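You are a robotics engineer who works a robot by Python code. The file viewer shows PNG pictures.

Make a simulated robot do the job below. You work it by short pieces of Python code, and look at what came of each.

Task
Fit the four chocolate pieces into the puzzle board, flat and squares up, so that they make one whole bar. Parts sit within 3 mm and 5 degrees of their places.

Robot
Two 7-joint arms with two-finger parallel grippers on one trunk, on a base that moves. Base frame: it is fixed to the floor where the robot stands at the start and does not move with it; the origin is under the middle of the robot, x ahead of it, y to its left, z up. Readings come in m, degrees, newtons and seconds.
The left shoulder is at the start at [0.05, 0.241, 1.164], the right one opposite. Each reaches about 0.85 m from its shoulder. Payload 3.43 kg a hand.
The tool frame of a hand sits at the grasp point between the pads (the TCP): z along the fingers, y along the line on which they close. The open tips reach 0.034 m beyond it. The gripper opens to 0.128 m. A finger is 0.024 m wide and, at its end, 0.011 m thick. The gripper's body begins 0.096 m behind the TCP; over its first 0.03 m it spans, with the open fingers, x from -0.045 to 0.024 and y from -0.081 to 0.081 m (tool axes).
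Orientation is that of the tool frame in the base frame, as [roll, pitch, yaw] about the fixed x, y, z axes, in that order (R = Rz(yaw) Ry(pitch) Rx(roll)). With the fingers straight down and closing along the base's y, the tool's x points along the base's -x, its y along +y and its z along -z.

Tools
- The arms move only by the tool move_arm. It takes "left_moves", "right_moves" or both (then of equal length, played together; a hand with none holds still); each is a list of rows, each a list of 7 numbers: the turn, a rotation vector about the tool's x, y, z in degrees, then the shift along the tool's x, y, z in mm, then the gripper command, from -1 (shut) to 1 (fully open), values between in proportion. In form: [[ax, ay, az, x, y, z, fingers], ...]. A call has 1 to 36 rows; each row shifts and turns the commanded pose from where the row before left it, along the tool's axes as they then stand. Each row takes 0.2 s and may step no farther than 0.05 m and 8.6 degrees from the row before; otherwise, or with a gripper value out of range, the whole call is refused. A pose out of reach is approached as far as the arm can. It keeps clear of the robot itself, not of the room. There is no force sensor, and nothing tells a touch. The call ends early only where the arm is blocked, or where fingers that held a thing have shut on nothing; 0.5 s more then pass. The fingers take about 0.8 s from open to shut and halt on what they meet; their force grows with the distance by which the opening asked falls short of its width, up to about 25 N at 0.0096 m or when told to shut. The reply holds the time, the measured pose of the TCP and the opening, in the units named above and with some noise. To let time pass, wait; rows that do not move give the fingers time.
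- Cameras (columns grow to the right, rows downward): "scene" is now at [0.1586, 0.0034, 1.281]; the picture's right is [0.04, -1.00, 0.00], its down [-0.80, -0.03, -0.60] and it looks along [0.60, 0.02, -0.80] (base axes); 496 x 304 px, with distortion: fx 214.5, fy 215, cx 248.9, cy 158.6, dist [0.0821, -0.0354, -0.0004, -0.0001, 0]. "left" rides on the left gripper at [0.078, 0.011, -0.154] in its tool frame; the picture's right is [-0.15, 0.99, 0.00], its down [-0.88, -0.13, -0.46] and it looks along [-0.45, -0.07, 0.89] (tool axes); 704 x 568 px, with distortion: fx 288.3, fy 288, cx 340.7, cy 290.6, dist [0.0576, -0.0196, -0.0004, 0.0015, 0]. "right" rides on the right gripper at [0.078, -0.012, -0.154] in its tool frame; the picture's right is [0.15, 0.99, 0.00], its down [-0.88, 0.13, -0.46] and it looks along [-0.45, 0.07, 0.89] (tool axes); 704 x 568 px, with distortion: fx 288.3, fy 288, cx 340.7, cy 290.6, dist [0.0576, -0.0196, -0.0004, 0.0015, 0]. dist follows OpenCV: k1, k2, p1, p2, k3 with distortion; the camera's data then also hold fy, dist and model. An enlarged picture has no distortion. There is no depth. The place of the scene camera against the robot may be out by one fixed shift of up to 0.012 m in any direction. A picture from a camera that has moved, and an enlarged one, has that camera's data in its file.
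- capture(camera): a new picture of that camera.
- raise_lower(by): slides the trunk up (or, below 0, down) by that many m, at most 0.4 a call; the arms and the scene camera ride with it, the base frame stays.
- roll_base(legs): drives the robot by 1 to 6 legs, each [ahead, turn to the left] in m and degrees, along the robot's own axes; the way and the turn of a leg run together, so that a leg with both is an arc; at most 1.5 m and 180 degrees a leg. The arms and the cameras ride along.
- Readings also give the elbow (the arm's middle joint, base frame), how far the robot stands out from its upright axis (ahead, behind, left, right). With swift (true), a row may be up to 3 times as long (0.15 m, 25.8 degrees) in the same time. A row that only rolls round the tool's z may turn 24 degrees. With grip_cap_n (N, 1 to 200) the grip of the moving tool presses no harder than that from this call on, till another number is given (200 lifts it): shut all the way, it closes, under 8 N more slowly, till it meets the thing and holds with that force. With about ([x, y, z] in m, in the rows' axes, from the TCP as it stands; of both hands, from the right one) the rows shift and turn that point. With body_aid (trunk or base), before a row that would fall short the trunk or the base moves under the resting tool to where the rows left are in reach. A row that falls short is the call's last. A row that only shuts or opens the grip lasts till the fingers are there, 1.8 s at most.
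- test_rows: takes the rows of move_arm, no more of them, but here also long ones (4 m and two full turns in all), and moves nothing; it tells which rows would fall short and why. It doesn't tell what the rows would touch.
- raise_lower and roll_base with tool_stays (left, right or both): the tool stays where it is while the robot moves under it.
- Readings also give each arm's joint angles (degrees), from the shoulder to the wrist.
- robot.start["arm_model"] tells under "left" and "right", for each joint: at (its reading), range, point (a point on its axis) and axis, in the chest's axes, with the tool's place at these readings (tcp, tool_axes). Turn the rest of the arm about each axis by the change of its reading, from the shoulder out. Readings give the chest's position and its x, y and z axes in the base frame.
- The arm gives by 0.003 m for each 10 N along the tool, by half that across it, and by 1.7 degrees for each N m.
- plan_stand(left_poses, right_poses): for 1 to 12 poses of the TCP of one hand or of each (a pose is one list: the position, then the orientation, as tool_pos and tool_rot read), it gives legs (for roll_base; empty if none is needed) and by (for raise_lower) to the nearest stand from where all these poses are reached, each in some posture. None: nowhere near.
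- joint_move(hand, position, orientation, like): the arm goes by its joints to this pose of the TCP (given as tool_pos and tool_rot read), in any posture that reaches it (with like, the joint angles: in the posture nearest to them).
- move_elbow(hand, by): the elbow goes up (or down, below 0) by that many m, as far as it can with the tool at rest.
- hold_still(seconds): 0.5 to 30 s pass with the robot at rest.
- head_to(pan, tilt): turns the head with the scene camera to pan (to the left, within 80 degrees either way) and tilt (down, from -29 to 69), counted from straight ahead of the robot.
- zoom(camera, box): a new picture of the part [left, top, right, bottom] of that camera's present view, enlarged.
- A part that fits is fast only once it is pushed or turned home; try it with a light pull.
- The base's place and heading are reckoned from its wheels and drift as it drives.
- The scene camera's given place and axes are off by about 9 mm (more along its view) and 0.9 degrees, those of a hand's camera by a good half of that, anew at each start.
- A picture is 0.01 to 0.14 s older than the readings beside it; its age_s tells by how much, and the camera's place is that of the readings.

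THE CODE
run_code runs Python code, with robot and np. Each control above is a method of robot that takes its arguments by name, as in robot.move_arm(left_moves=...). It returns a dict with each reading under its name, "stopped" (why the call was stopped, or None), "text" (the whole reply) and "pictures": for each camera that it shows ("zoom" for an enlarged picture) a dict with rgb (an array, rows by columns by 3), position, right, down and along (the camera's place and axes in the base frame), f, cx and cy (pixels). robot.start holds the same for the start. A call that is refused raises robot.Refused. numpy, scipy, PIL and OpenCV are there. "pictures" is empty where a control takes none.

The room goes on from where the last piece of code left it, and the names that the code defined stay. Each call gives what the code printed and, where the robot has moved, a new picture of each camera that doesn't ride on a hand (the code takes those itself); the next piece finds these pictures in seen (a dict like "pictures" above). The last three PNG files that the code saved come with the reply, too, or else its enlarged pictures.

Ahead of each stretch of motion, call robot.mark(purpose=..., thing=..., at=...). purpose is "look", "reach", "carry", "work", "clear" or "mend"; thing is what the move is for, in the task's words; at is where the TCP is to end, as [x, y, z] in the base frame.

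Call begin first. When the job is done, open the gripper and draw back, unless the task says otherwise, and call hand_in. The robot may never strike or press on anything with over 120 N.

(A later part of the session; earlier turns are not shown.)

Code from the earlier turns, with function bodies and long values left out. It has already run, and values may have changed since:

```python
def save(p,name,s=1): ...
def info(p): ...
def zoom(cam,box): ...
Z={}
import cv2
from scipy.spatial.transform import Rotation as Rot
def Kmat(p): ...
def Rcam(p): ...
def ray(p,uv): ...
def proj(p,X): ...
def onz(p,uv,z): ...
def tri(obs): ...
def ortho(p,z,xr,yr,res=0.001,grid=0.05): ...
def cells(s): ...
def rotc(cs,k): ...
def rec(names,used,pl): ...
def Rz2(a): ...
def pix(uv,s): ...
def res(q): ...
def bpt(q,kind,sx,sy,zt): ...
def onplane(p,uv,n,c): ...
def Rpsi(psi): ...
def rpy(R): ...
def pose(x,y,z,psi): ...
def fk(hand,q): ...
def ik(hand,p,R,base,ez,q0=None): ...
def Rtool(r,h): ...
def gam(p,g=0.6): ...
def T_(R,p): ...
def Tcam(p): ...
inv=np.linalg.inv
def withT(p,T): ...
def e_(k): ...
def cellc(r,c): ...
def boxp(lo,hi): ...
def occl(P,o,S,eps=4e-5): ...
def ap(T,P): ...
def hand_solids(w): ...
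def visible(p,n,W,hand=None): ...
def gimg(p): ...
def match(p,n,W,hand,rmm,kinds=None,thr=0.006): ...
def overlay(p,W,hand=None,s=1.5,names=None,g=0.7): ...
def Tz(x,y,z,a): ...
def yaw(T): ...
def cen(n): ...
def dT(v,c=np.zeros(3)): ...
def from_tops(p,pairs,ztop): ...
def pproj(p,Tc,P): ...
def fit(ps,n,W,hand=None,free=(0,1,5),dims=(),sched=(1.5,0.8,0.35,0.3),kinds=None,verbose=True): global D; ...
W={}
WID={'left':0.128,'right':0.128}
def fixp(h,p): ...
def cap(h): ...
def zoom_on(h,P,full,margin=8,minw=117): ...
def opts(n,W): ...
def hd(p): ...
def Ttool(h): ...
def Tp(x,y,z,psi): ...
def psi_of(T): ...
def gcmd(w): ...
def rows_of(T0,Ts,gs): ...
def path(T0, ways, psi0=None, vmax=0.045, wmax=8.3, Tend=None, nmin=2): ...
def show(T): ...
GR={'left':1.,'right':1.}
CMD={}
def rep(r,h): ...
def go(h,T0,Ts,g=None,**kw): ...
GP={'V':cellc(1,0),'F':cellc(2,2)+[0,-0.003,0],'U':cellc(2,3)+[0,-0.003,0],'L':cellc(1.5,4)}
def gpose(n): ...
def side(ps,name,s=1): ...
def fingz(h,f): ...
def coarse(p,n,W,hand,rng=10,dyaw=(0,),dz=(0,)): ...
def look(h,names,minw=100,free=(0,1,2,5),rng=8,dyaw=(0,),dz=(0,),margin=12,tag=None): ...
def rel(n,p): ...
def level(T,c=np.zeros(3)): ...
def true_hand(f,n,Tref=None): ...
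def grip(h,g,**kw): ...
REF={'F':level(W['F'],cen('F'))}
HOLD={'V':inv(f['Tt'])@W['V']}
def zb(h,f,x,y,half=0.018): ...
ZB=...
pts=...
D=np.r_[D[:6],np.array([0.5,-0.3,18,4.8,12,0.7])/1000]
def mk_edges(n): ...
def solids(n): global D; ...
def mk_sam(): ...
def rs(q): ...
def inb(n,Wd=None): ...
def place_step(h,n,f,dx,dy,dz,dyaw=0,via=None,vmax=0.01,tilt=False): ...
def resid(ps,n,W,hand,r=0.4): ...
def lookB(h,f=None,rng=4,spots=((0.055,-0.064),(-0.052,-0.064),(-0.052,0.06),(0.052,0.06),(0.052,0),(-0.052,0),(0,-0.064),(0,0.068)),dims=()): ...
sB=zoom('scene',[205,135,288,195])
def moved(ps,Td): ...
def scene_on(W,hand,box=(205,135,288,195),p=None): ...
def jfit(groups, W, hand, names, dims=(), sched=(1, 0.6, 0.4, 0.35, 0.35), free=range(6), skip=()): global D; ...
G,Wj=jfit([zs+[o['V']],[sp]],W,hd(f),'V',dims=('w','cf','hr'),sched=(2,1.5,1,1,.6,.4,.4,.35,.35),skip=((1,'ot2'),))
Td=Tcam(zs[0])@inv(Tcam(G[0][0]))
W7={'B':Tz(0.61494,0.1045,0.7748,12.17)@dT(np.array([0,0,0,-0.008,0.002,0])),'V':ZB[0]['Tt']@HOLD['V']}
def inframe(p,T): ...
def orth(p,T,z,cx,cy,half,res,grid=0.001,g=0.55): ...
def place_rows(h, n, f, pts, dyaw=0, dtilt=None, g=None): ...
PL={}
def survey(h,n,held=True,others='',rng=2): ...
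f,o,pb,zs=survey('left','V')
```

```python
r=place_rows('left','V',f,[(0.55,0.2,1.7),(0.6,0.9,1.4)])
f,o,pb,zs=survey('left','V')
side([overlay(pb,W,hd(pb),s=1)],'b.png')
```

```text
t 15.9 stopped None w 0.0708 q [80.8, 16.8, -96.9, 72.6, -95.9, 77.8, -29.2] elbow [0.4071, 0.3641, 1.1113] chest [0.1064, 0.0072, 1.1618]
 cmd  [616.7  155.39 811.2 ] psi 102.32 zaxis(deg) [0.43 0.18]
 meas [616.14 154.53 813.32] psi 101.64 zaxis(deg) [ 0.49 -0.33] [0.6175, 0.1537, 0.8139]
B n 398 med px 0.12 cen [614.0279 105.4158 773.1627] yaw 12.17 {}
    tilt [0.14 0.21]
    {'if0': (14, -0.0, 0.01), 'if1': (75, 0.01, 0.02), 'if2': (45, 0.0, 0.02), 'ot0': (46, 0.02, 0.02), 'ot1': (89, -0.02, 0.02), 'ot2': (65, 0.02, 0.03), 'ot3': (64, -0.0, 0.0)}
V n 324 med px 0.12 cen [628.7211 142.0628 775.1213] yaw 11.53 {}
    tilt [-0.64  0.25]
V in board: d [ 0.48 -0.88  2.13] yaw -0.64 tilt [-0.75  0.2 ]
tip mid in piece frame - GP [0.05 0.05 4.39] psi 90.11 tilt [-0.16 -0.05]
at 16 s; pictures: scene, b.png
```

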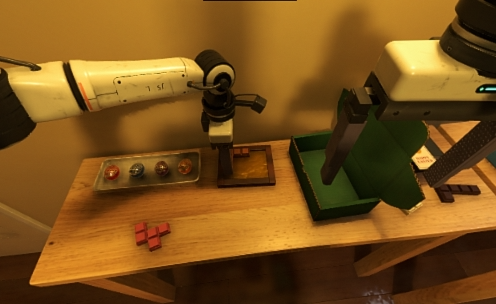

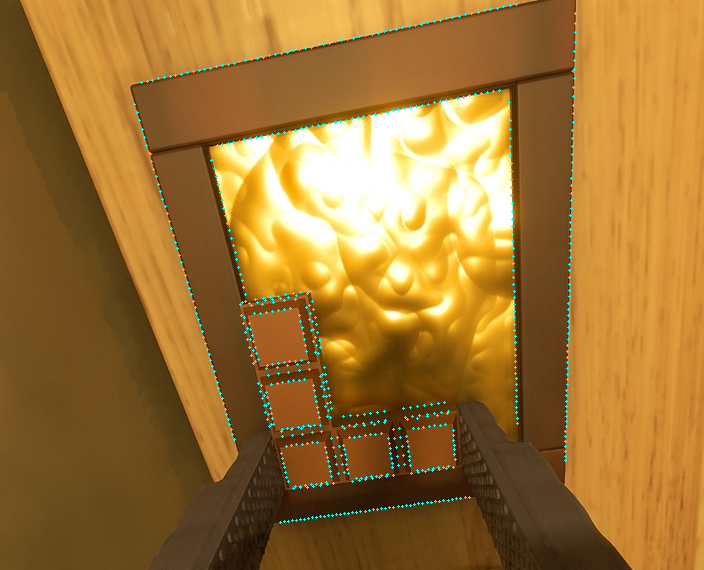

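```python
s2=zoom('scene',[205,135,288,195])
def shift(a,b,box):
    x0,y0,x1,y1=box;A=cv2.cvtColor(a['rgb'],cv2.COLOR_RGB2GRAY)[y0:y1,x0:x1].astype('f4');B=cv2.cvtColor(b['rgb'],cv2.COLOR_RGB2GRAY)[y0:y1,x0:x1].astype('f4')
    return cv2.findTransformECC(A,B,np.eye(2,3,dtype='f4'),cv2.MOTION_TRANSLATION)[1][:,2]
print('board',shift(sB,s2,(330,190,420,275)),'box',shift(sB,s2,(440,0,496,150)))
def nudge(h,n,f,ds,dyaw=0,g=None):
    T=inv(W['B'])@W[n];e=(ap(T,cen(n))-cen(n))*1000
    return place_rows(h,n,f,[e+np.array(d) for d in ds],dyaw=yaw(T)+dyaw,g=g)
r=nudge('left','V',f,[(-0.4,-1.8,1.3),(-0.7,-2.3,2.6)],0.3)
f,o,pb,zs=survey('left','V')
s3=zoom('scene',[205,135,288,195]);print('board',shift(sB,s3,(330,190,420,275)),'box',shift(sB,s3,(440,0,496,150)))
side([overlay(pb,W,hd(pb),s=1),gam(s3)],'b.png')
```

```text
board [-0.8692 -0.3103] box [-0.8853  0.0218]
t 16.6 stopped None w 0.0708 q [80.8, 16.8, -96.8, 72.4, -95.7, 78.1, -28.9] elbow [0.4071, 0.3641, 1.1113] chest [0.1067, 0.0074, 1.1617]
 cmd  [616.72 151.51 814.44] psi 101.97 zaxis(deg) [ 0.63 -0.11]
 meas [617.38 154.56 815.03] psi 102.24 zaxis(deg) [ 0.11 -0.26] [0.618, 0.154, 0.8143]
B n 392 med px 0.11 cen [615.3231 104.82   774.9296] yaw 12.35 {}
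    tilt [0.26 0.37]
    {'if0': (13, -0.01, 0.03), 'if1': (75, 0.01, 0.02), 'if2': (45, -0.02, 0.02), 'ot0': (45, 0.01, 0.01), 'ot1': (87, -0.02, 0.02), 'ot2': (64, 0.01, 0.02), 'ot3': (63, 0.0, 0.0)}
V n 323 med px 0.11 cen [629.8559 142.2621 776.7519] yaw 12.13 {}
    tilt [-0.27  0.19]
V in board: d [ 0.59 -0.14  2.13] yaw -0.22 tilt [-0.56 -0.06]
tip mid in piece frame - GP [0.03 0.06 4.38] psi 90.12 tilt [-0.18 -0.03]
board [-0.1235 -0.2325] box [-0.0186 -0.0187]
at 17 s; pictures: scene, b.png
```

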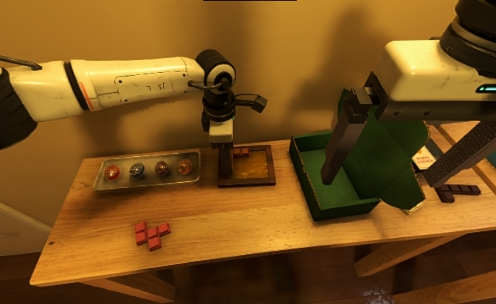

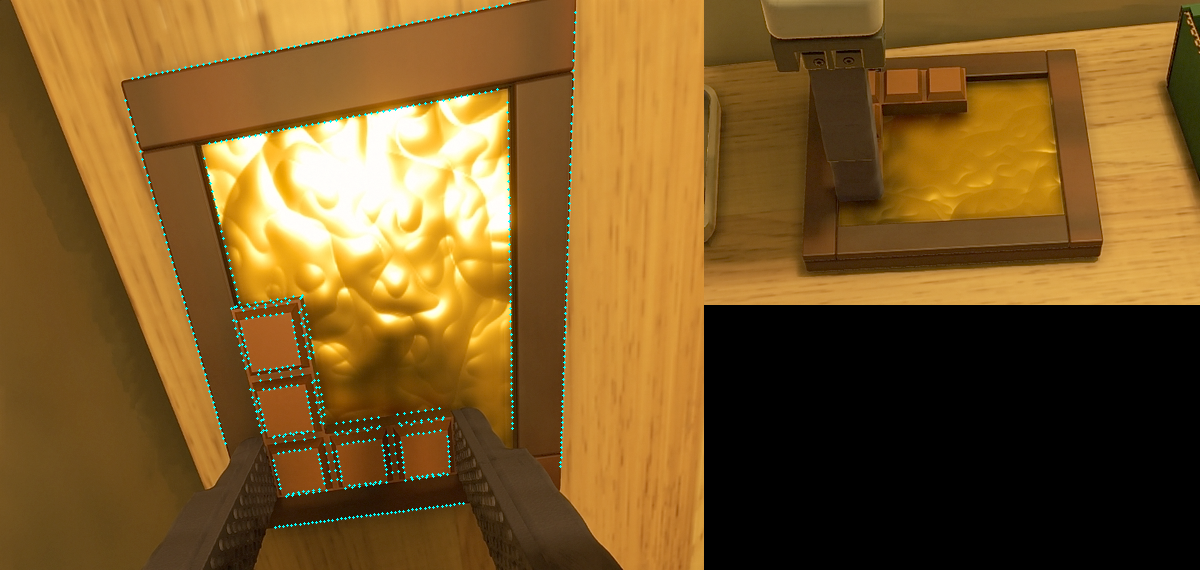

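```python
r=nudge('left','V',f,[(0.0,0.7,1.0)],0.1)
f,o,pb,zs=survey('left','V')
side([overlay(pb,W,hd(pb),s=1)],'b.png')
```

```text
t 16.9 stopped None w 0.0708 q [80.8, 16.7, -96.8, 72.2, -95.6, 78.2, -28.9] elbow [0.4071, 0.3641, 1.1113] chest [0.1067, 0.0074, 1.1617]
 cmd  [616.83 155.14 812.93] psi 102.19 zaxis(deg) [0.37 0.11]
 meas [617.42 154.63 815.03] psi 102.28 zaxis(deg) [ 0.03 -0.2 ] [0.6181, 0.154, 0.8144]
B n 394 med px 0.10 cen [615.2186 104.4741 774.637 ] yaw 12.16 {}
    tilt [0.21 0.19]
    {'if0': (14, -0.01, 0.01), 'if1': (76, 0.01, 0.02), 'if2': (45, -0.02, 0.02), 'ot0': (45, 0.01, 0.01), 'ot1': (87, -0.01, 0.01), 'ot2': (64, 0.01, 0.02), 'ot3': (63, -0.0, 0.0)}
V n 324 med px 0.12 cen [629.8544 142.3856 776.7111] yaw 12.16 {}
    tilt [-0.17  0.14]
V in board: d [0.69 0.37 2.25] yaw -0.01 tilt [-0.39  0.03]
tip mid in piece frame - GP [0.03 0.06 4.38] psi 90.12 tilt [-0.16 -0.03]
at 17 s; pictures: scene, b.png
```

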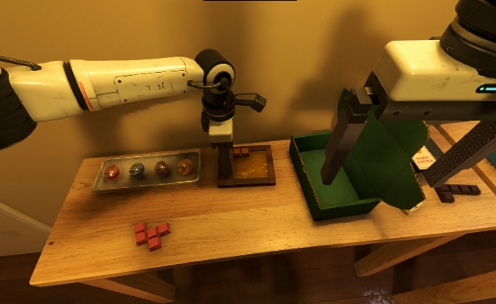

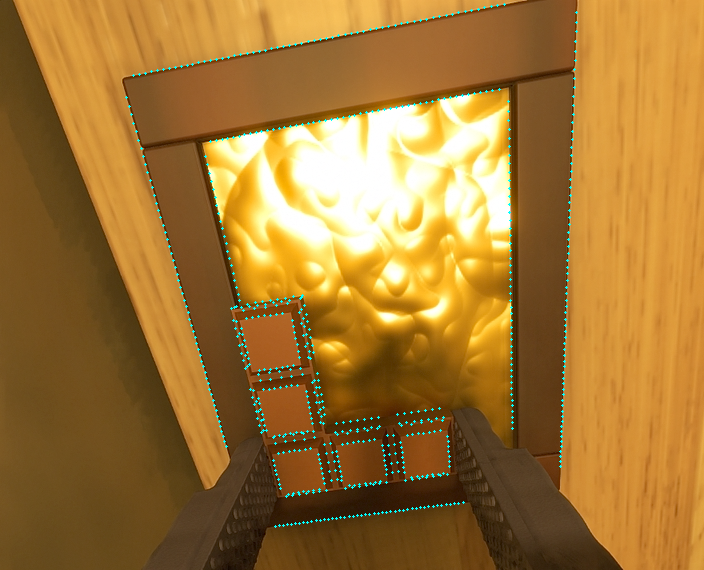

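```python
robot.mark(purpose='clear',thing='brown chocolate piece',at=[0.60,0.16,0.87])
r=grip('left',gcmd(0.079))
f,o,pb,zs=survey('left','V',rng=3)
s3=zoom('scene',[205,135,288,195])
side([overlay(pb,W,hd(pb),s=1),gam(s3)],'b.png')
```

```text
t 17.7 stopped None w 0.0788 q [80.8, 16.9, -96.8, 72.6, -95.8, 78.1, -28.3] elbow [0.4081, 0.3643, 1.1119] chest [0.1067, 0.0075, 1.1618]
 cmd  [616.83 155.14 812.93] psi 102.19 zaxis(deg) [0.37 0.11]
 meas [615.71 155.42 814.47] psi 102.74 zaxis(deg) [ 0.3  -0.15] [0.6173, 0.156, 0.8135]
B n 386 med px 0.13 cen [613.3447 104.8674 774.2686] yaw 12.13 {}
    tilt [0.15 0.2 ]
    {'if0': (13, -0.01, 0.01), 'if1': (73, 0.01, 0.03), 'if2': (43, -0.02, 0.02), 'if3': (2, -0.02, 0.13), 'ot0': (44, 0.01, 0.02), 'ot1': (83, -0.01, 0.01), 'ot2': (62, 0.02, 0.02), 'ot3': (69, 0.0, 0.0)}
V n 351 med px 0.10 cen [627.7453 142.7874 774.7059] yaw 12.24 {}
    tilt [0.05 0.15]
V in board: d [0.44 0.45 0.61] yaw 0.11 tilt [-0.11 -0.03]
tip mid in piece frame - GP [0.66 0.35 5.78] psi 90.50 tilt [ 0.34 -0.07]
at 18 s; pictures: scene, b.png
```

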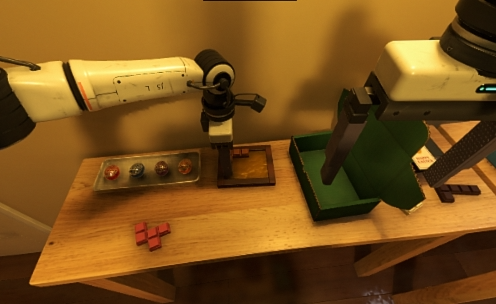

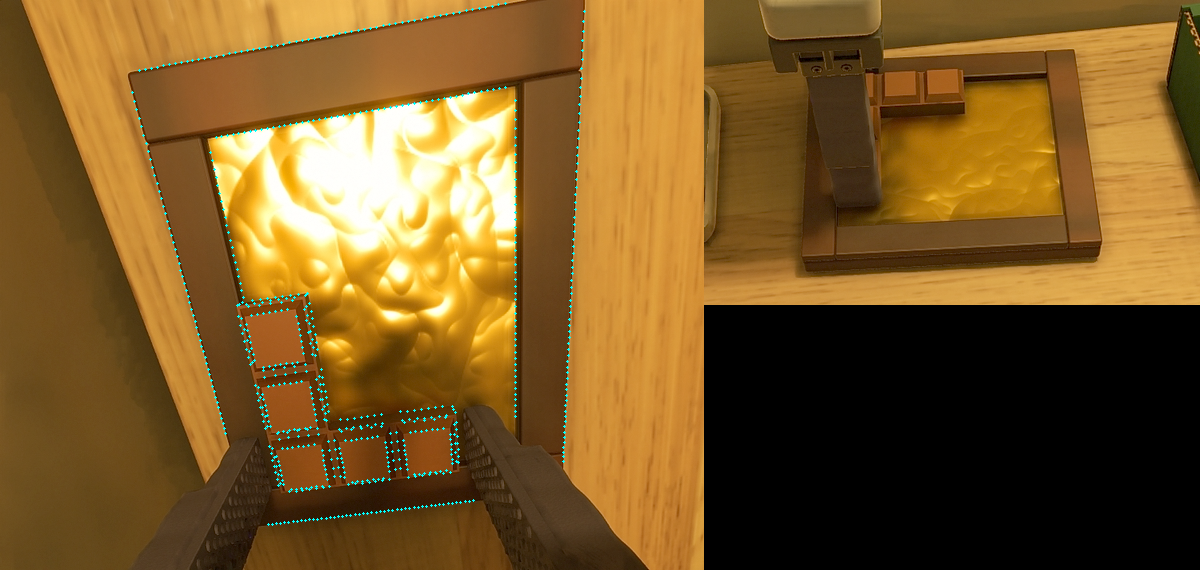

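```python
D[6]=0.00025;D[7]=-0.00023;D[8]=0.01747
W['B']=fit(zs,'B',W,hd(f),free=range(6),sched=(.5,.5,.35,.3,.3));resid(zs,'B',W,hd(f));PL['V']=inb('V')
REF['B']=Tz(0.6144,0.1049,0.7746,12.15)
T0,_=true_hand(f,'B',REF['B']);T0=Tp(*T0[:3,3],102.3);c=T0[:3,3]
g=ap(REF['F'],GP['F']);ps=yaw(REF['F'])+90;print(c,g,ps)
Ts=path(T0,[(c[0],c[1],0.868,102.3),(0.53,0.175,0.875,85),(g[0],g[1],0.865,ps),(g[0],g[1],0.822,ps)],vmax=0.035);n=len(Ts);print(n)
gs=np.interp(np.arange(n),[2,n-4],[GR['left'],gcmd(0.042)])
robot.mark(purpose='reach',thing='red chocolate piece',at=[float(g[0]),float(g[1]),0.798])
r=go('left',T0,Ts,gs)
W['F']=REF['F'].copy()
f,o=look('left','F',tag='f1',free=range(6),rng=6);rel('F',f)
side([f,overlay(o['F'],W,hd(o['F']),s=1)],'a.png')
```

```text
B n 383 med px 0.13 cen [613.3552 104.8179 774.8543] yaw 12.13 {}
    {'if0': (13, 0.01, 0.03), 'if1': (73, 0.03, 0.03), 'if2': (43, -0.01, 0.02), 'ot0': (42, 0.03, 0.03), 'ot1': (83, -0.02, 0.02), 'ot2': (61, 0.03, 0.03), 'ot3': (69, -0.0, 0.02)}
V in board: d [0.45 0.5  0.06] yaw 0.11 tilt [-0.11 -0.09]
[0.6166 0.1553 0.8145] [0.3731 0.2679 0.7606] 32.64396520517591
12
t 20.6 stopped None w 0.0416 q [82.5, 60.0, -107.8, 134.7, -110.4, 75.7, -77.1] elbow [0.2543, 0.5335, 1.1351] chest [0.1072, 0.0072, 1.165]
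 cmd  [373.06 267.9  822.  ] psi 32.64 zaxis(deg) [0. 0.]
 meas [371.22 268.05 819.48] psi 32.85 zaxis(deg) [ 0.1  -0.07] [0.372, 0.2671, 0.8206]
F n 232 med px 0.03 cen [392.3326 286.7317 759.6825] yaw -57.42 {}
    tilt [0.13 0.09]
tip mid in piece frame - GP [-0.36 -0.9  25.72] psi 90.27 tilt [0.11 0.2 ]
at 21 s; pictures: scene, a.png
```

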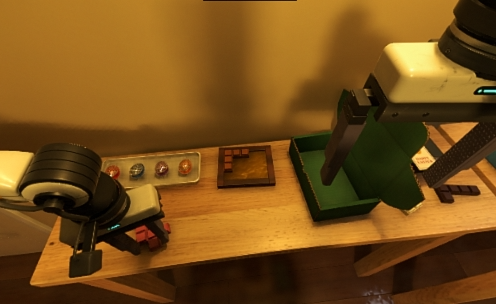

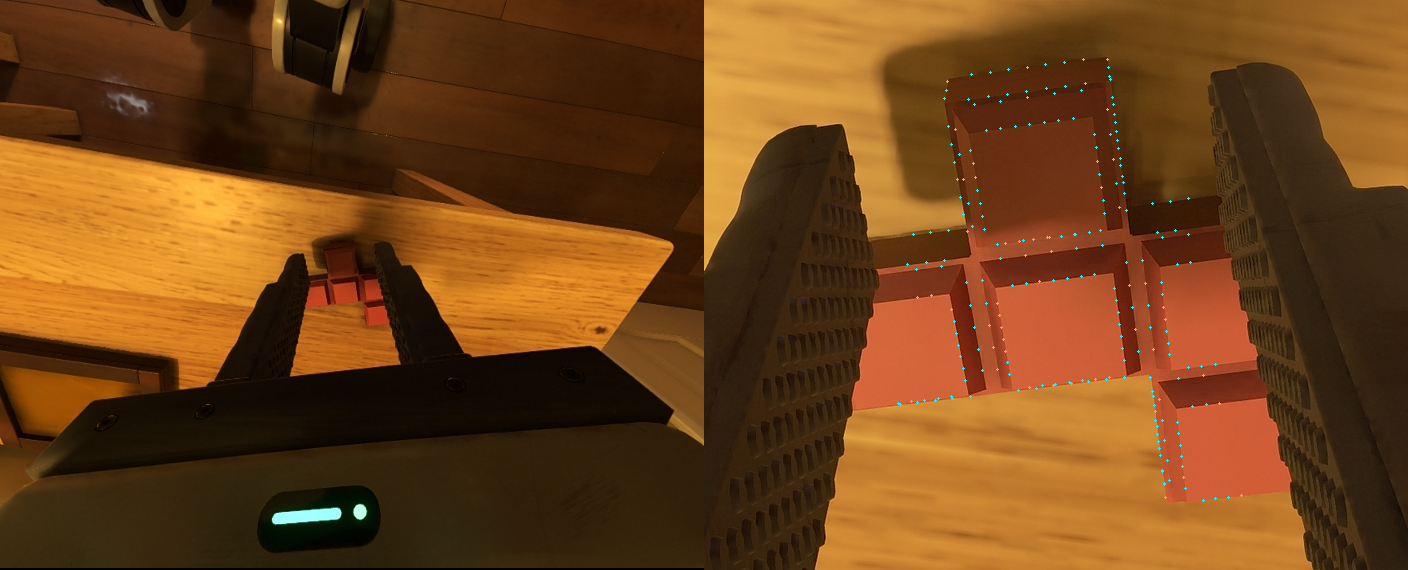

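```python
def descend(h,n,f,tipz,off=(0,0),dpsi=0):
    T0,Tv=true_hand(f,n);T0=Tp(*T0[:3,3],psi_of(T0));g=ap(Tv,GP[n]+np.r_[off,0]/1000);p0=psi_of(T0);ps=p0+(yaw(Tv)+90+dpsi-p0+180)%360-180
    z=g[2]+0.034+tipz/1000
    return go(h,T0,path(T0,[(g[0],g[1],(z+T0[2,3])/2+0.003,ps),(g[0],g[1],z,ps)],vmax=0.015))
r=descend('left','F',f,3.2,(0,-0.3))
f,o=look('left','F',tag='f2',free=range(6),rng=5);rel('F',f)
side([f,overlay(o['F'],W,hd(o['F']),s=1)],'a.png')
```

```text
t 21.6 stopped None w 0.0419 q [79.4, 58.5, -109.2, 132.5, -114.1, 73.6, -76.5] elbow [0.2604, 0.5284, 1.1267] chest [0.1073, 0.007, 1.165]
 cmd  [371.91 267.99 796.88] psi 32.58 zaxis(deg) [0. 0.]
 meas [371.91 266.98 797.8 ] psi 32.91 zaxis(deg) [0.07 0.02] [0.3731, 0.2651, 0.7969]
F n 207 med px 0.13 cen [392.7379 287.0149 760.7026] yaw -57.32 {}
    tilt [0.14 0.07]
tip mid in piece frame - GP [ 0.83 -1.31  3.02] psi 90.23 tilt [0.03 0.23]
at 22 s; pictures: scene, a.png
```

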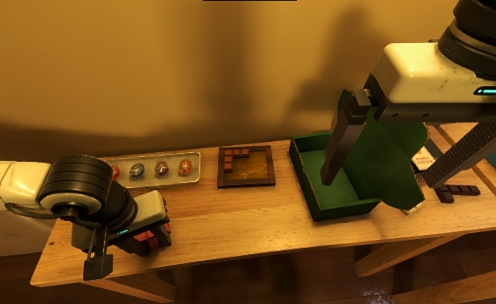

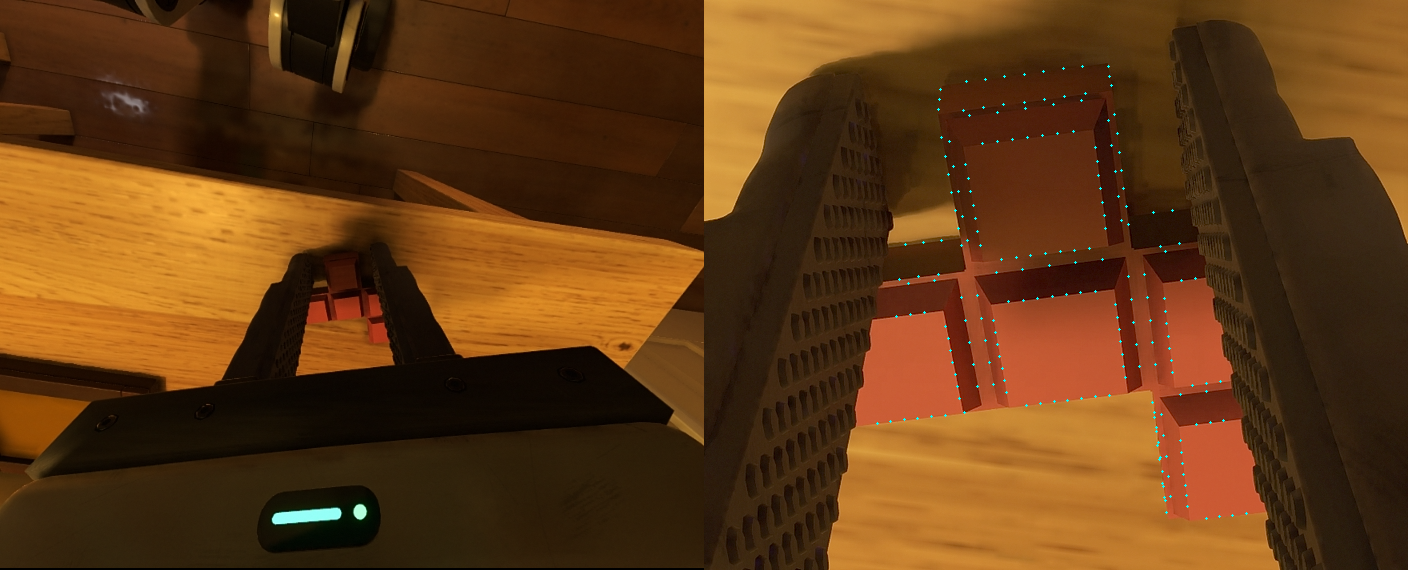

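```python
r=grip('left',-1,grip_cap_n=18)
f,o=look('left','F',tag='f3',free=range(6),rng=3);Tr=rel('F',f)
assert 0.020<WID['left']<0.0245 and np.abs(np.degrees(Tr[:2,2])).max()<1.5
HOLD['F']=inv(f['Tt'])@W['F']
T0=CMD['left'];c=T0[:3,3]
Tg=REF['B']@Tz(0,-0.002,0,0)@inv(HOLD['F']);g=Tg[:3,3];ps=psi_of(Tg);print(show(Tg))
Ts=path(T0,[(c[0],c[1],0.865,36),(0.51,0.16,0.875,85),(g[0]-0.003,g[1],0.868,ps),(g[0],g[1],g[2]+0.021,ps)],vmax=0.032);print(len(Ts))
robot.mark(purpose='carry',thing='red chocolate piece',at=[float(v) for v in g])
r=go('left',T0,Ts)
f,o,pb,zs=survey('left','F',others='V')
side([overlay(pb,W,hd(pb),s=2)],'b.png')
```

```text
t 23.4 stopped None w 0.0228 q [79.4, 58.5, -109.2, 132.5, -114.1, 73.6, -76.4] elbow [0.2606, 0.5291, 1.1248] chest [0.1073, 0.007, 1.165]
 cmd  [371.91 267.99 796.88] psi 32.58 zaxis(deg) [0. 0.]
 meas [371.78 266.94 797.72] psi 32.92 zaxis(deg) [0.09 0.  ] [0.3731, 0.265, 0.7968]
F n 92 med px 0.12 cen [393.0432 286.5996 760.8719] yaw -56.83 {}
    tilt [0.22 0.07]
tip mid in piece frame - GP [ 0.05 -1.52  2.74] psi 89.74 tilt [0.11 0.31]
[604.06  95.82 811.34] psi 101.89 zaxis(deg) [0.04 0.32]
13
t 26.4 stopped None w 0.0228 q [81.8, 9.9, -95.5, 71.9, -95.5, 80.8, -23.1] elbow [0.4198, 0.3285, 1.1172] chest [0.1073, 0.007, 1.1653]
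 cmd  [604.06  95.82 832.34] psi 101.89 zaxis(deg) [0. 0.]
 meas [606.82  97.04 834.86] psi 101.86 zaxis(deg) [ 0.11 -0.24] [0.608, 0.0955, 0.8353]
B n 349 med px 0.29 cen [615.6463 105.1852 774.2488] yaw 12.12 {}
    tilt [-0.15  0.05]
    {'if0': (19, -0.01, 0.04), 'if1': (66, -0.34, 0.34), 'if2': (28, 0.04, 0.04), 'ot0': (61, -0.01, 0.07), 'ot1': (86, -0.01, 0.01), 'ot2': (60, -0.05, 0.05), 'ot3': (32, 0.01, 0.01)}
F n 93 med px 0.12 cen [596.134  123.6668 797.9362] yaw 12.06 {}
    tilt [0.11 0.66]
V n 86 med px 0.06 cen [630.0302 143.682  773.8678] yaw 12.21 {}
    tilt [-0.18  0.22]
F in board: d [ 1.66 -1.87 23.75] yaw -0.06 tilt [0.38 0.54]
V in board: d [ 0.54  1.02 -0.38] yaw 0.09 tilt [0.01 0.17]
tip mid in piece frame - GP [ 0.11 -1.45  2.63] psi 89.80 tilt [0.3  0.36]
at 26 s; pictures: scene, b.png
```

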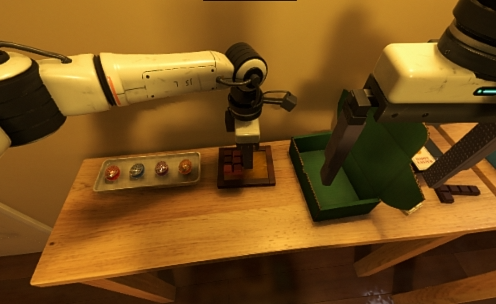

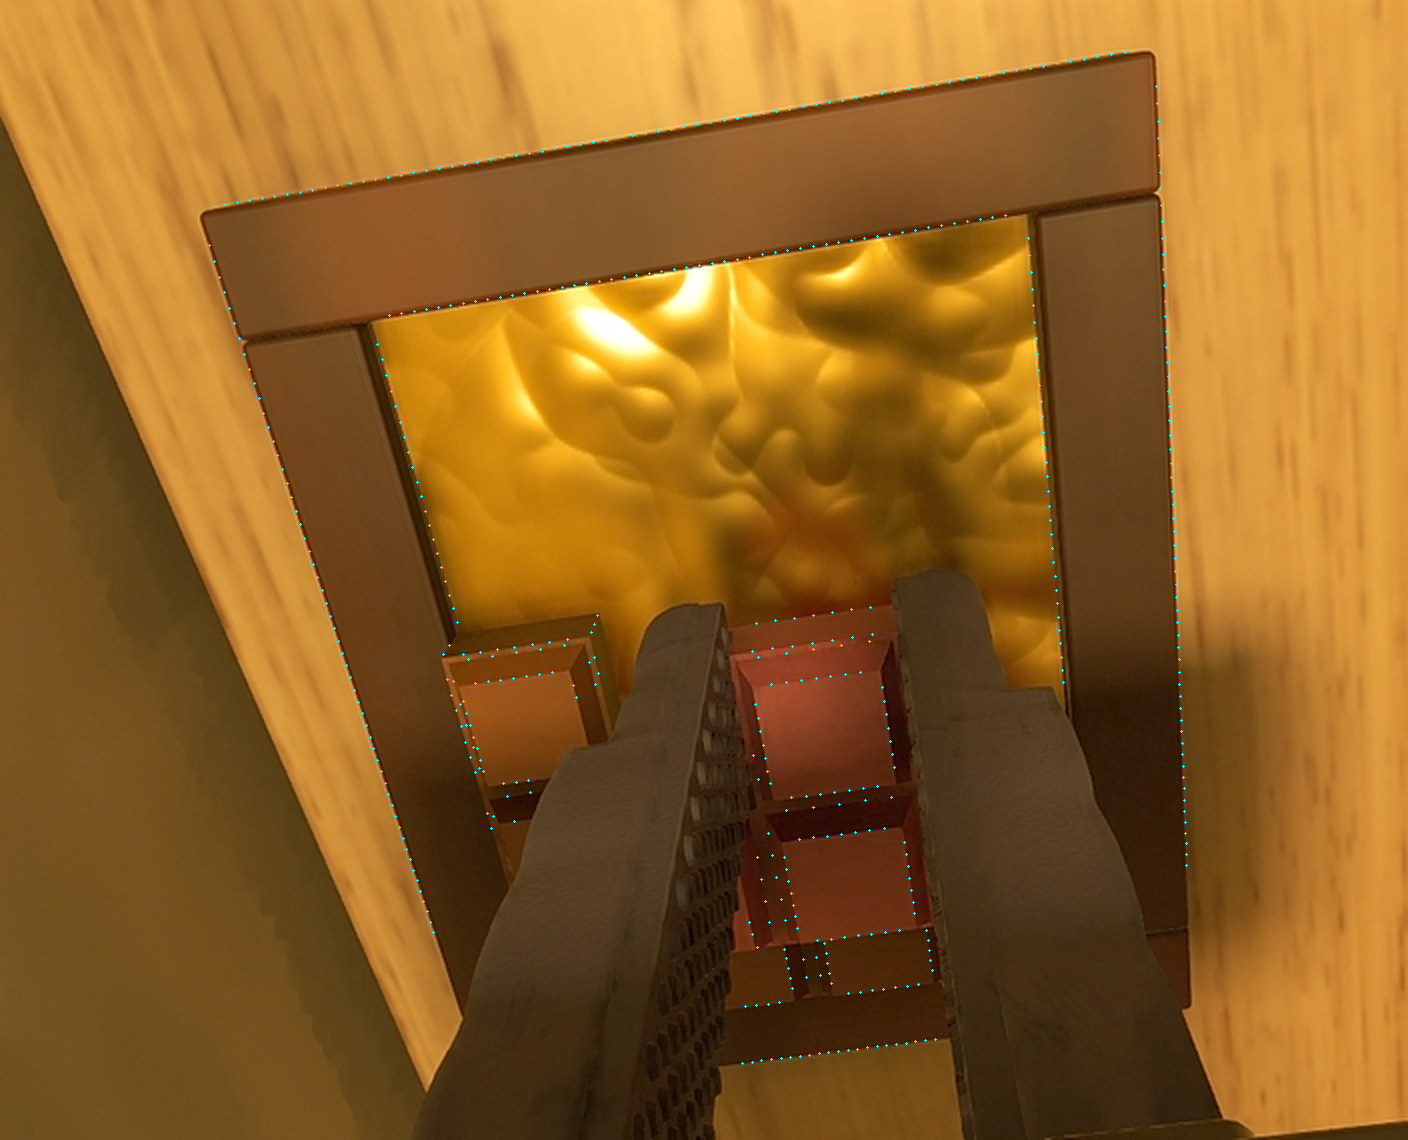

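```python
def lookB(h,f=None,rng=4,spots=((0.055,-0.064),(-0.052,-0.064),(-0.052,0.06),(0.052,0.06),(0.052,0),(-0.052,0),(0,-0.064),(0,0.068)),dims=()):
    f=f or cap(h);W['B']=REF['B'].copy();p=zoom_on(h,opts('B',W),f,margin=10);W['B']=coarse(p,'B',W,hd(p),rng,dz=(-3,-1.5,0,1.5,3))
    W['B']=fit([p],'B',W,hd(p),free=(0,1,2,5),sched=(2.5,2,1.5,1),kinds=('ot',),verbose=False)
    W['B']=fit([p],'B',W,hd(p),free=range(6),sched=(1,0.8,0.5),kinds=('ot',),verbose=False)
    zs=[]
    for x,y in spots:
        u=proj(f,ap(W['B'],[x,y,0.004]))[0]
        if 10<u[0]<694 and 5<u[1]<380: zs.append(zb(h,f,x,y,0.02))
    W['B']=fit(zs,'B',W,hd(f),free=range(6),sched=(.6,.5,.35,.3,.3),dims=dims,kinds=('ot',));print('    tilt',np.degrees(W['B'][:2,2]).round(2));resid(zs,'B',W,hd(f))
    return p,zs
f,o,pb,zs=survey('left','F',others='V')
zF=zoom_on('left',ap(W['F'],[cellc(2,2)+[0,-0.013,0],cellc(2,1)+[0,0.013,0.016]]),f,minw=100,margin=3)
W['F']=fit([zF,o['F']],'F',W,hd(f),free=range(6),sched=(.35,.3,.25));inb('F');rel('F',f)
sp=scene_on(W,hd(f))
G,Wj=jfit([zs+[o['V'],o['F'],zF],[sp]],W,hd(f),'VF',sched=(1,1,.6,.4,.4,.35,.35),skip=((1,'ot2'),(0,'if1'),(1,'if0')));inb('V',Wj);inb('F',Wj)
side([overlay(G[1][0],Wj,hd(f),s=2.5)],'a.png');side([overlay(zF,W,hd(f),s=1.5)],'b.png')
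```

```text
B n 238 med px 0.14 cen [615.8453 105.2139 774.4258] yaw 12.12 {}
    tilt [0.48 0.39]
    {'if0': (20, -0.13, 0.16), 'if1': (66, -0.3, 0.3), 'if2': (27, 0.15, 0.15), 'ot0': (62, -0.01, 0.01), 'ot1': (86, 0.0, 0.01), 'ot2': (59, -0.02, 0.03), 'ot3': (32, 0.04, 0.05)}
F n 93 med px 0.11 cen [596.1459 123.6713 797.9254] yaw 12.06 {}
    tilt [0.05 0.66]
V n 93 med px 0.05 cen [630.0277 143.6652 773.8892] yaw 12.21 {}
    tilt [-0.14  0.25]
F in board: d [ 1.19 -1.93 23.46] yaw -0.07 tilt [-0.36  0.36]
V in board: d [ 0.35  1.02 -0.16] yaw 0.08 tilt [-0.63 -0.01]
tip mid in piece frame - GP [ 0.1  -1.46  2.63] psi 89.80 tilt [0.24 0.38]
F n 190 med px 0.06 cen [596.1277 123.6672 797.8908] yaw 12.07 {}
F in board: d [ 1.17 -1.93 23.42] yaw -0.06 tilt [-0.37  0.4 ]
tip mid in piece frame - GP [ 0.12 -1.46  2.65] psi 89.79 tilt [0.24 0.41]
n 1453 med 0.14 {}
V in board: d [ 0.49  0.98 -0.33] yaw 0.13 tilt [-0.01  0.17]
F in board: d [ 1.58 -1.9  23.68] yaw -0.04 tilt [0.28 0.58]
at 26 s; pictures: a.png, b.png
```

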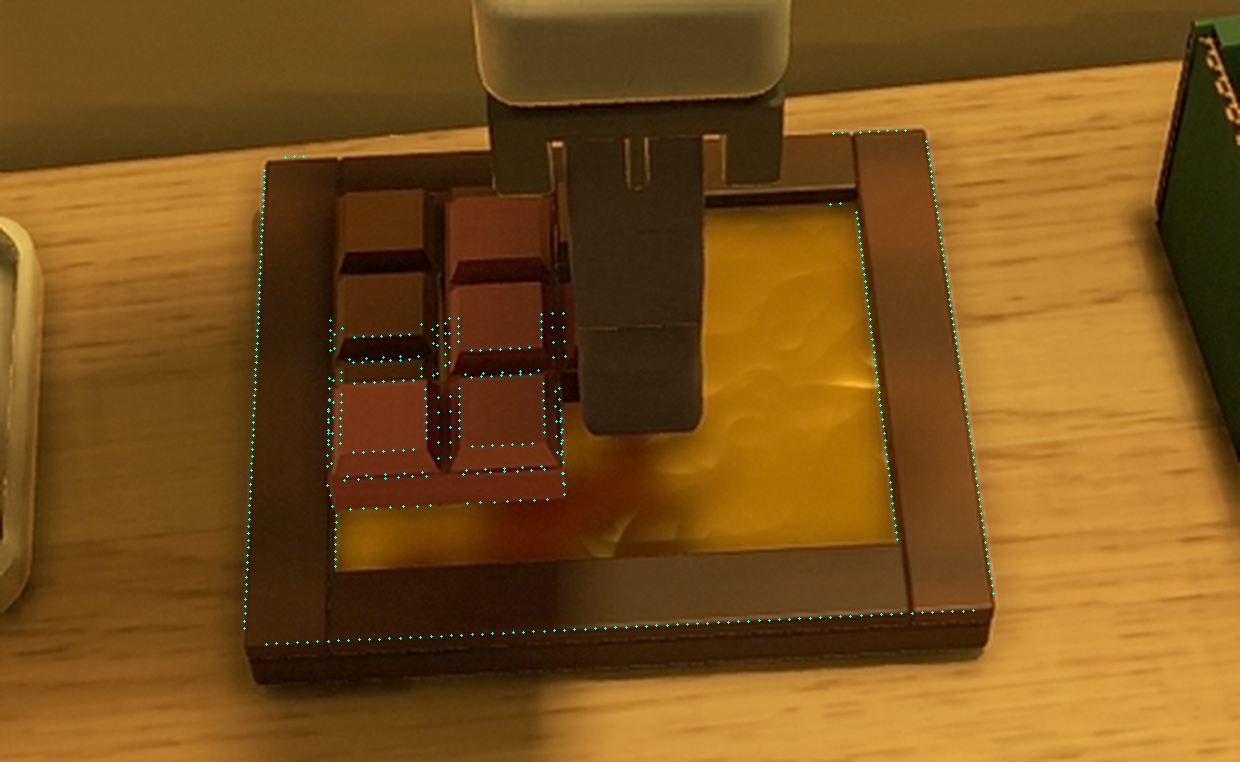

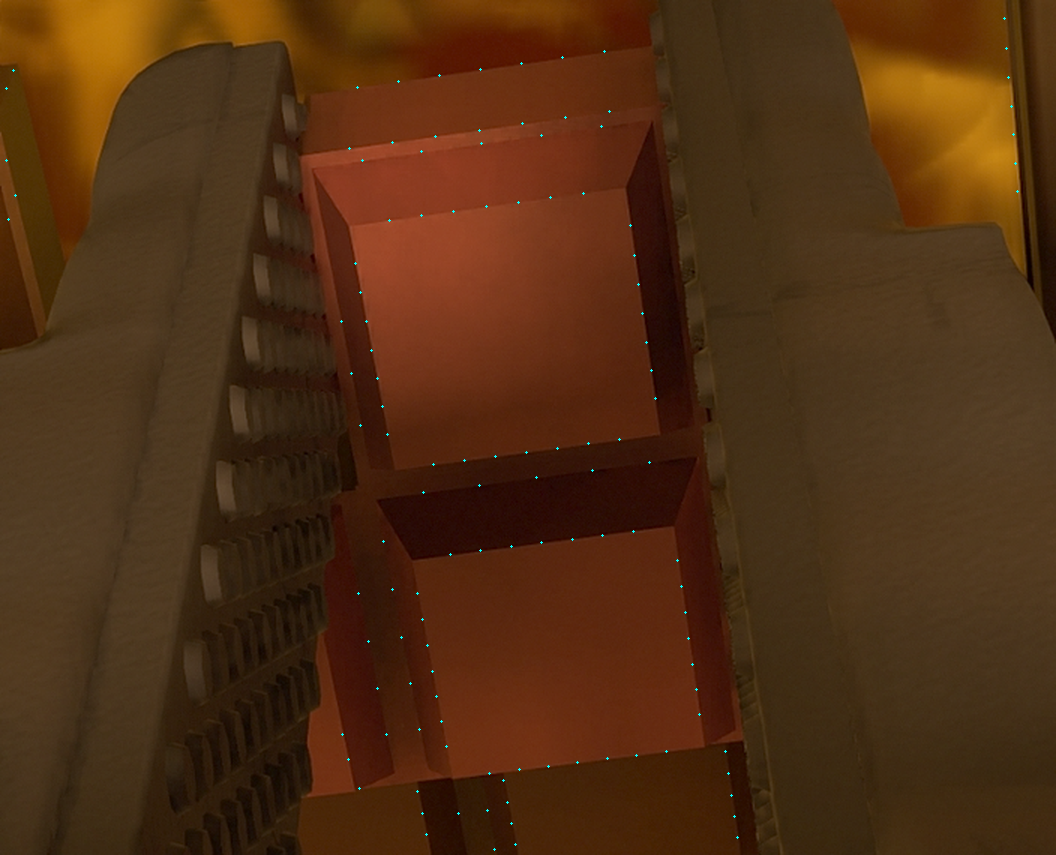

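```python
_mk2=mk_edges
def mk_edges(n):
    E=_mk2(n)
    if n=='B':
        for k,a,b,m in list(E):
            if k.startswith('ot'):
                a=a.copy();b=b.copy();a[2]=b[2]=-e_('hb');E.append(('ob'+k[2],a,b,m))
    return E
D[10]=0.011;mk_sam()
def bkinds(p):
    c=ap(inv(W['B']),p['position']);ks=[]
    for i,(d,hs) in enumerate(((c[0],.048),(-c[1],.06),(-c[0],.048),(c[1],.06))):
        ks.append(('ot%d' if d<hs+0.0177 else 'ob%d')%i)
        if d<hs+0.008: ks.append('if%d'%i)
    return tuple(ks)
def lookB(h,f=None,rng=4,spots=((0.055,-0.064),(-0.052,-0.064),(-0.052,0.06),(0.052,0.06),(0.052,0),(-0.052,0),(0,-0.064),(0,0.068)),dims=()):
    f=f or cap(h);W['B']=REF['B'].copy();p=zoom_on(h,opts('B',W),f,margin=10);W['B']=coarse(p,'B',W,hd(p),rng,dz=(-3,-1.5,0,1.5,3))
    ko=tuple(k for k in bkinds(p) if k[0]=='o')
    W['B']=fit([p],'B',W,hd(p),free=(0,1,2,5),sched=(2.5,2,1.5,1),kinds=ko,verbose=False)
    W['B']=fit([p],'B',W,hd(p),free=range(6),sched=(1,0.8,0.5),kinds=ko,verbose=False)
    zs=[]
    for x,y in spots:
        u=proj(f,ap(W['B'],[x,y,0.004]))[0]
        if 10<u[0]<694 and 5<u[1]<380: zs.append(zb(h,f,x,y,0.02))
    W['B']=fit(zs,'B',W,hd(f),free=range(6),sched=(.6,.5,.35,.3,.3),dims=dims,kinds=bkinds(p));print('    tilt',np.degrees(W['B'][:2,2]).round(2),bkinds(p));resid(zs,'B',W,hd(f))
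    return p,zs
f,o,pb,zs=survey('left','F',others='V')
r=place_rows('left','F',f,[(0.3,-2.2,21),(-0.6,-2.0,17),(-0.7,-2.0,13),(-0.6,-2.0,10),(-0.3,-1.8,8)])
f,o,pb,zs=survey('left','F',others='V')
side([overlay(pb,W,hd(pb),s=1),gam(zoom('scene',[205,135,288,195]))],'b.png')
```

```text
B n 285 med px 0.18 cen [615.5935 105.4317 774.1583] yaw 12.11 {}
    tilt [-0.28  0.21] ('ot0', 'if0', 'ob1', 'ot2', 'if2', 'ot3', 'if3')
    {'if0': (20, -0.04, 0.04), 'if1': (66, -0.02, 0.02), 'if2': (28, 0.03, 0.03), 'ob1': (86, 0.0, 0.0), 'ot0': (60, -0.01, 0.02), 'ot1': (85, -0.04, 0.04), 'ot2': (59, -0.02, 0.02), 'ot3': (32, 0.01, 0.02)}
F n 93 med px 0.10 cen [596.1568 123.7145 797.8659] yaw 12.08 {}
    tilt [-0.02  0.6 ]
V n 88 med px 0.03 cen [630.0209 143.6802 773.8811] yaw 12.22 {}
    tilt [-0.15  0.22]
F in board: d [ 1.73 -2.16 23.87] yaw -0.03 tilt [0.34 0.33]
V in board: d [ 0.53  0.77 -0.21] yaw 0.11 tilt [ 0.13 -0.02]
tip mid in piece frame - GP [ 0.08 -1.5   2.71] psi 89.78 tilt [0.17 0.33]
t 27.6 stopped None w 0.0228 q [80.3, 9.6, -96.4, 71.3, -96.5, 79.4, -23.1] elbow [0.4198, 0.3276, 1.1112] chest [0.1073, 0.0071, 1.1653]
 cmd  [603.89  96.21 819.44] psi 101.93 zaxis(deg) [-0.17 -0.03]
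 meas [604.64  96.01 818.25] psi 101.83 zaxis(deg) [ 0.03 -0.11] [0.6049, 0.0962, 0.8174]
B n 267 med px 0.15 cen [614.5846 105.1467 774.1727] yaw 12.18 {}
    tilt [-0.05  0.06] ('ot0', 'if0', 'ob1', 'ot2', 'if2', 'ot3', 'if3')
    {'if0': (17, -0.07, 0.07), 'if1': (62, -0.06, 0.06), 'if2': (24, 0.06, 0.06), 'ob1': (83, -0.0, 0.0), 'ot0': (59, 0.01, 0.02), 'ot1': (82, -0.05, 0.05), 'ot2': (55, -0.03, 0.03), 'ot3': (31, 0.02, 0.03)}
F n 92 med px 0.12 cen [593.9473 122.7179 781.4486] yaw 12.05 {}
    tilt [0.09 0.5 ]
V n 98 med px 0.02 cen [628.9544 143.4478 773.9831] yaw 12.29 {}
    tilt [0.   0.01]
F in board: d [ 0.34 -2.48  7.31] yaw -0.13 tilt [0.24 0.4 ]
V in board: d [ 0.53  0.81 -0.16] yaw 0.11 tilt [ 0.04 -0.06]
tip mid in piece frame - GP [ 0.07 -1.44  2.59] psi 89.78 tilt [0.2  0.36]
at 28 s; pictures: scene, b.png
```

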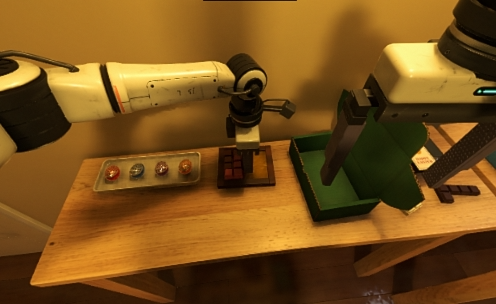

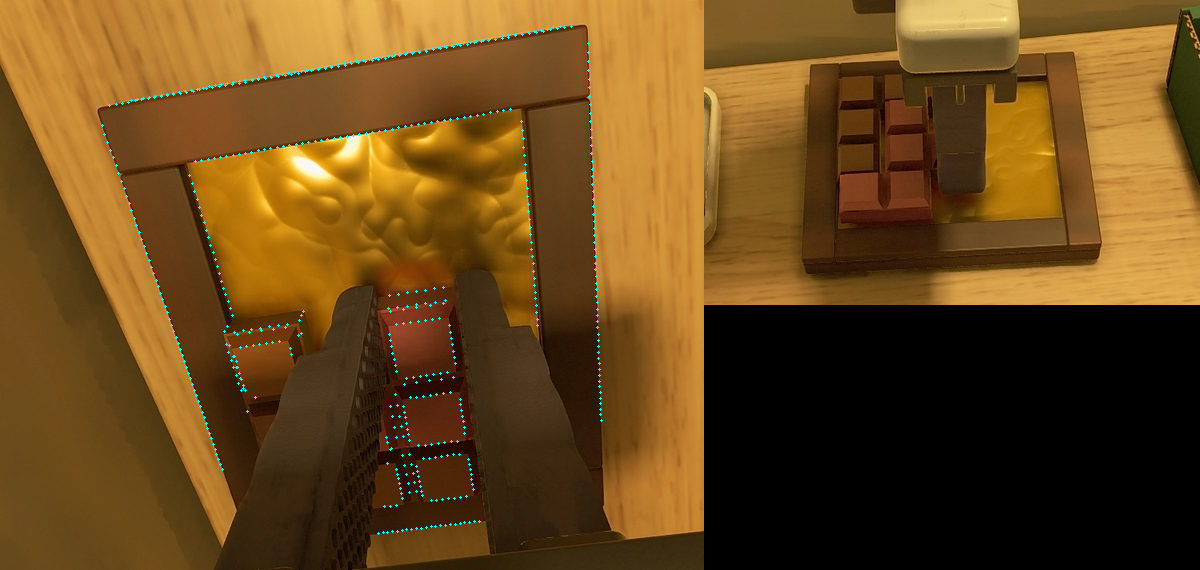

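```python
r=place_rows('left','F',f,[(0.5,-2.2,6.2),(0.5,-1.8,4.4),(0.4,-1.0,2.7),(0.2,0.3,1.7)],dyaw=0.05)
f,o,pb,zs=survey('left','F',others='V')
side([overlay(pb,W,hd(pb),s=1),gam(zoom('scene',[205,135,288,195]))],'b.png')
```

```text
t 28.8 stopped None w 0.0228 q [79.8, 10.0, -96.7, 71.5, -97.0, 78.8, -22.8] elbow [0.4174, 0.3284, 1.1075] chest [0.1073, 0.007, 1.1653]
 cmd  [603.85  98.45 813.06] psi 101.98 zaxis(deg) [-0.03 -0.05]
 meas [603.54  99.19 813.36] psi 102.35 zaxis(deg) [-0.   -0.25] [0.6056, 0.0986, 0.8122]
B n 264 med px 0.13 cen [614.6149 105.4766 775.3224] yaw 12.23 {}
    tilt [-0.03  0.15] ('ot0', 'if0', 'ob1', 'ot2', 'if2', 'ot3', 'if3')
    {'if0': (16, -0.08, 0.09), 'if1': (62, -0.01, 0.01), 'if2': (24, 0.05, 0.05), 'ob1': (83, 0.0, 0.01), 'ot0': (59, -0.0, 0.01), 'ot1': (82, 0.11, 0.11), 'ot2': (53, -0.03, 0.03), 'ot3': (29, 0.01, 0.02)}
F n 92 med px 0.13 cen [592.5916 125.7146 776.4699] yaw 12.55 {}
    tilt [0.13 0.66]
V n 116 med px 0.04 cen [628.9611 143.7657 775.0365] yaw 12.34 {}
    tilt [0.08 0.14]
F in board: d [-0.44  0.44  1.21] yaw 0.32 tilt [0.26 0.46]
V in board: d [ 0.53  0.78 -0.19] yaw 0.11 tilt [ 0.1  -0.04]
tip mid in piece frame - GP [ 0.08 -1.45  2.61] psi 89.80 tilt [0.21 0.38]
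at 29 s; pictures: scene, b.png
```

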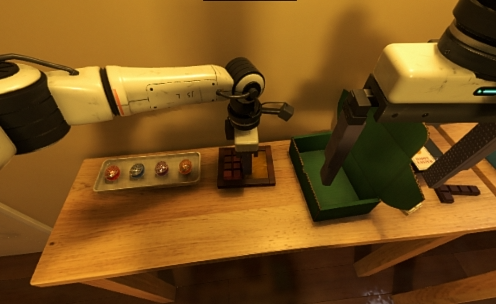

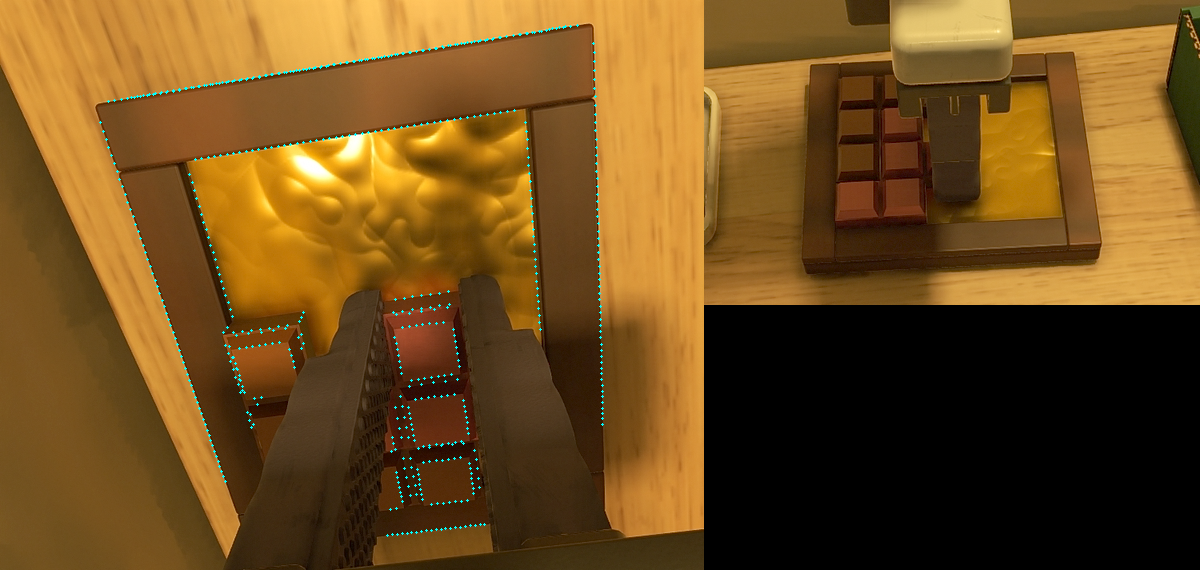

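```python
robot.mark(purpose='clear',thing='red chocolate piece',at=[0.40,0.32,0.95])
r=grip('left',gcmd(0.032))
f,o,pb,zs=survey('left','F',others='V')
side([overlay(pb,W,hd(pb),s=1),gam(zoom('scene',[205,135,288,195]))],'b.png')
fl=f
fr=cap('right');print(r['text'])
Z['r_lid1']=fixp('right',zoom('right',[130,190,370,383]));Z['s_lid3']=zoom('scene',[280,70,496,230])
save({'rgb':gam(Z['r_lid1'])},'a.png',1.8);save({'rgb':gam(Z['s_lid3'])},'c.png',2.6)
```

```text
t 29.6 stopped None w 0.0317 q [79.8, 10.0, -96.7, 71.5, -97.0, 78.8, -22.8] elbow [0.4174, 0.3284, 1.1075] chest [0.1073, 0.007, 1.1653]
 cmd  [603.85  98.45 813.06] psi 101.98 zaxis(deg) [-0.03 -0.05]
 meas [603.55  99.28 813.26] psi 102.36 zaxis(deg) [ 0.   -0.25] [0.6056, 0.0988, 0.8122]
B n 258 med px 0.10 cen [614.6154 105.3142 775.5389] yaw 12.24 {}
    tilt [0.05 0.19] ('ot0', 'if0', 'ob1', 'ot2', 'if2', 'ot3', 'if3')
    {'if0': (17, -0.1, 0.12), 'if1': (63, -0.0, 0.01), 'if2': (19, 0.07, 0.07), 'if3': (2, -0.22, 0.22), 'ob1': (83, -0.0, 0.01), 'ot0': (51, 0.0, 0.0), 'ot1': (82, 0.08, 0.08), 'ot2': (41, -0.03, 0.03), 'ot3': (45, 0.01, 0.01)}
F n 164 med px 0.11 cen [592.6376 125.8615 775.3919] yaw 12.55 {}
    tilt [0.07 0.17]
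V n 129 med px 0.04 cen [628.9251 143.579  775.2382] yaw 12.35 {}
    tilt [0.12 0.18]
F in board: d [-0.32  0.74 -0.1 ] yaw 0.31 tilt [ 0.01 -0.02]
V in board: d [ 0.5   0.76 -0.16] yaw 0.12 tilt [ 0.06 -0.03]
tip mid in piece frame - GP [ 0.03 -1.48  3.8 ] psi 89.81 tilt [ 0.06 -0.09]
time: 29.6
left_tool_pos: [0.6056, 0.0988, 0.8122]
left_tool_rot: [179.9, -0.1, -77.7]
left_gripper_width: 0.0317
left_joint angles: [79.8, 10.0, -96.7, 71.5, -97.0, 78.8, -22.8]
left_elbow: [0.4174, 0.3284, 1.1075]
right_tool_pos: [0.4588, -0.1158, 1.0382]
right_tool_rot: [179.9, 0.0, -172.1]
right_gripper_width: 0.1278
right_joint angles: [82.9, 42.7, -58.5, 126.5, -77.8, 114.3, -95.0]
right_elbow: [0.4533, -0.3869, 1.1482]
left joints allow a turn about the tool's z of: [150.0, -220.0]
trunk travel left (down, up): [-0.336, 0.065]
robot x, y, heading: [0.1037, 0.0043, 7.8]
stands out: [0.572, 0.28, 0.34, 0.509]
chest position: [0.1073, 0.007, 1.1653]
chest axes: [[0.9907, 0.1364, 0.0], [-0.1364, 0.9907, 0.0], [0.0, 0.0, 1.0]]
head pan, tilt: [2.2, 53.3]
at 30 s; pictures: scene, b.png, a.png, c.png
```

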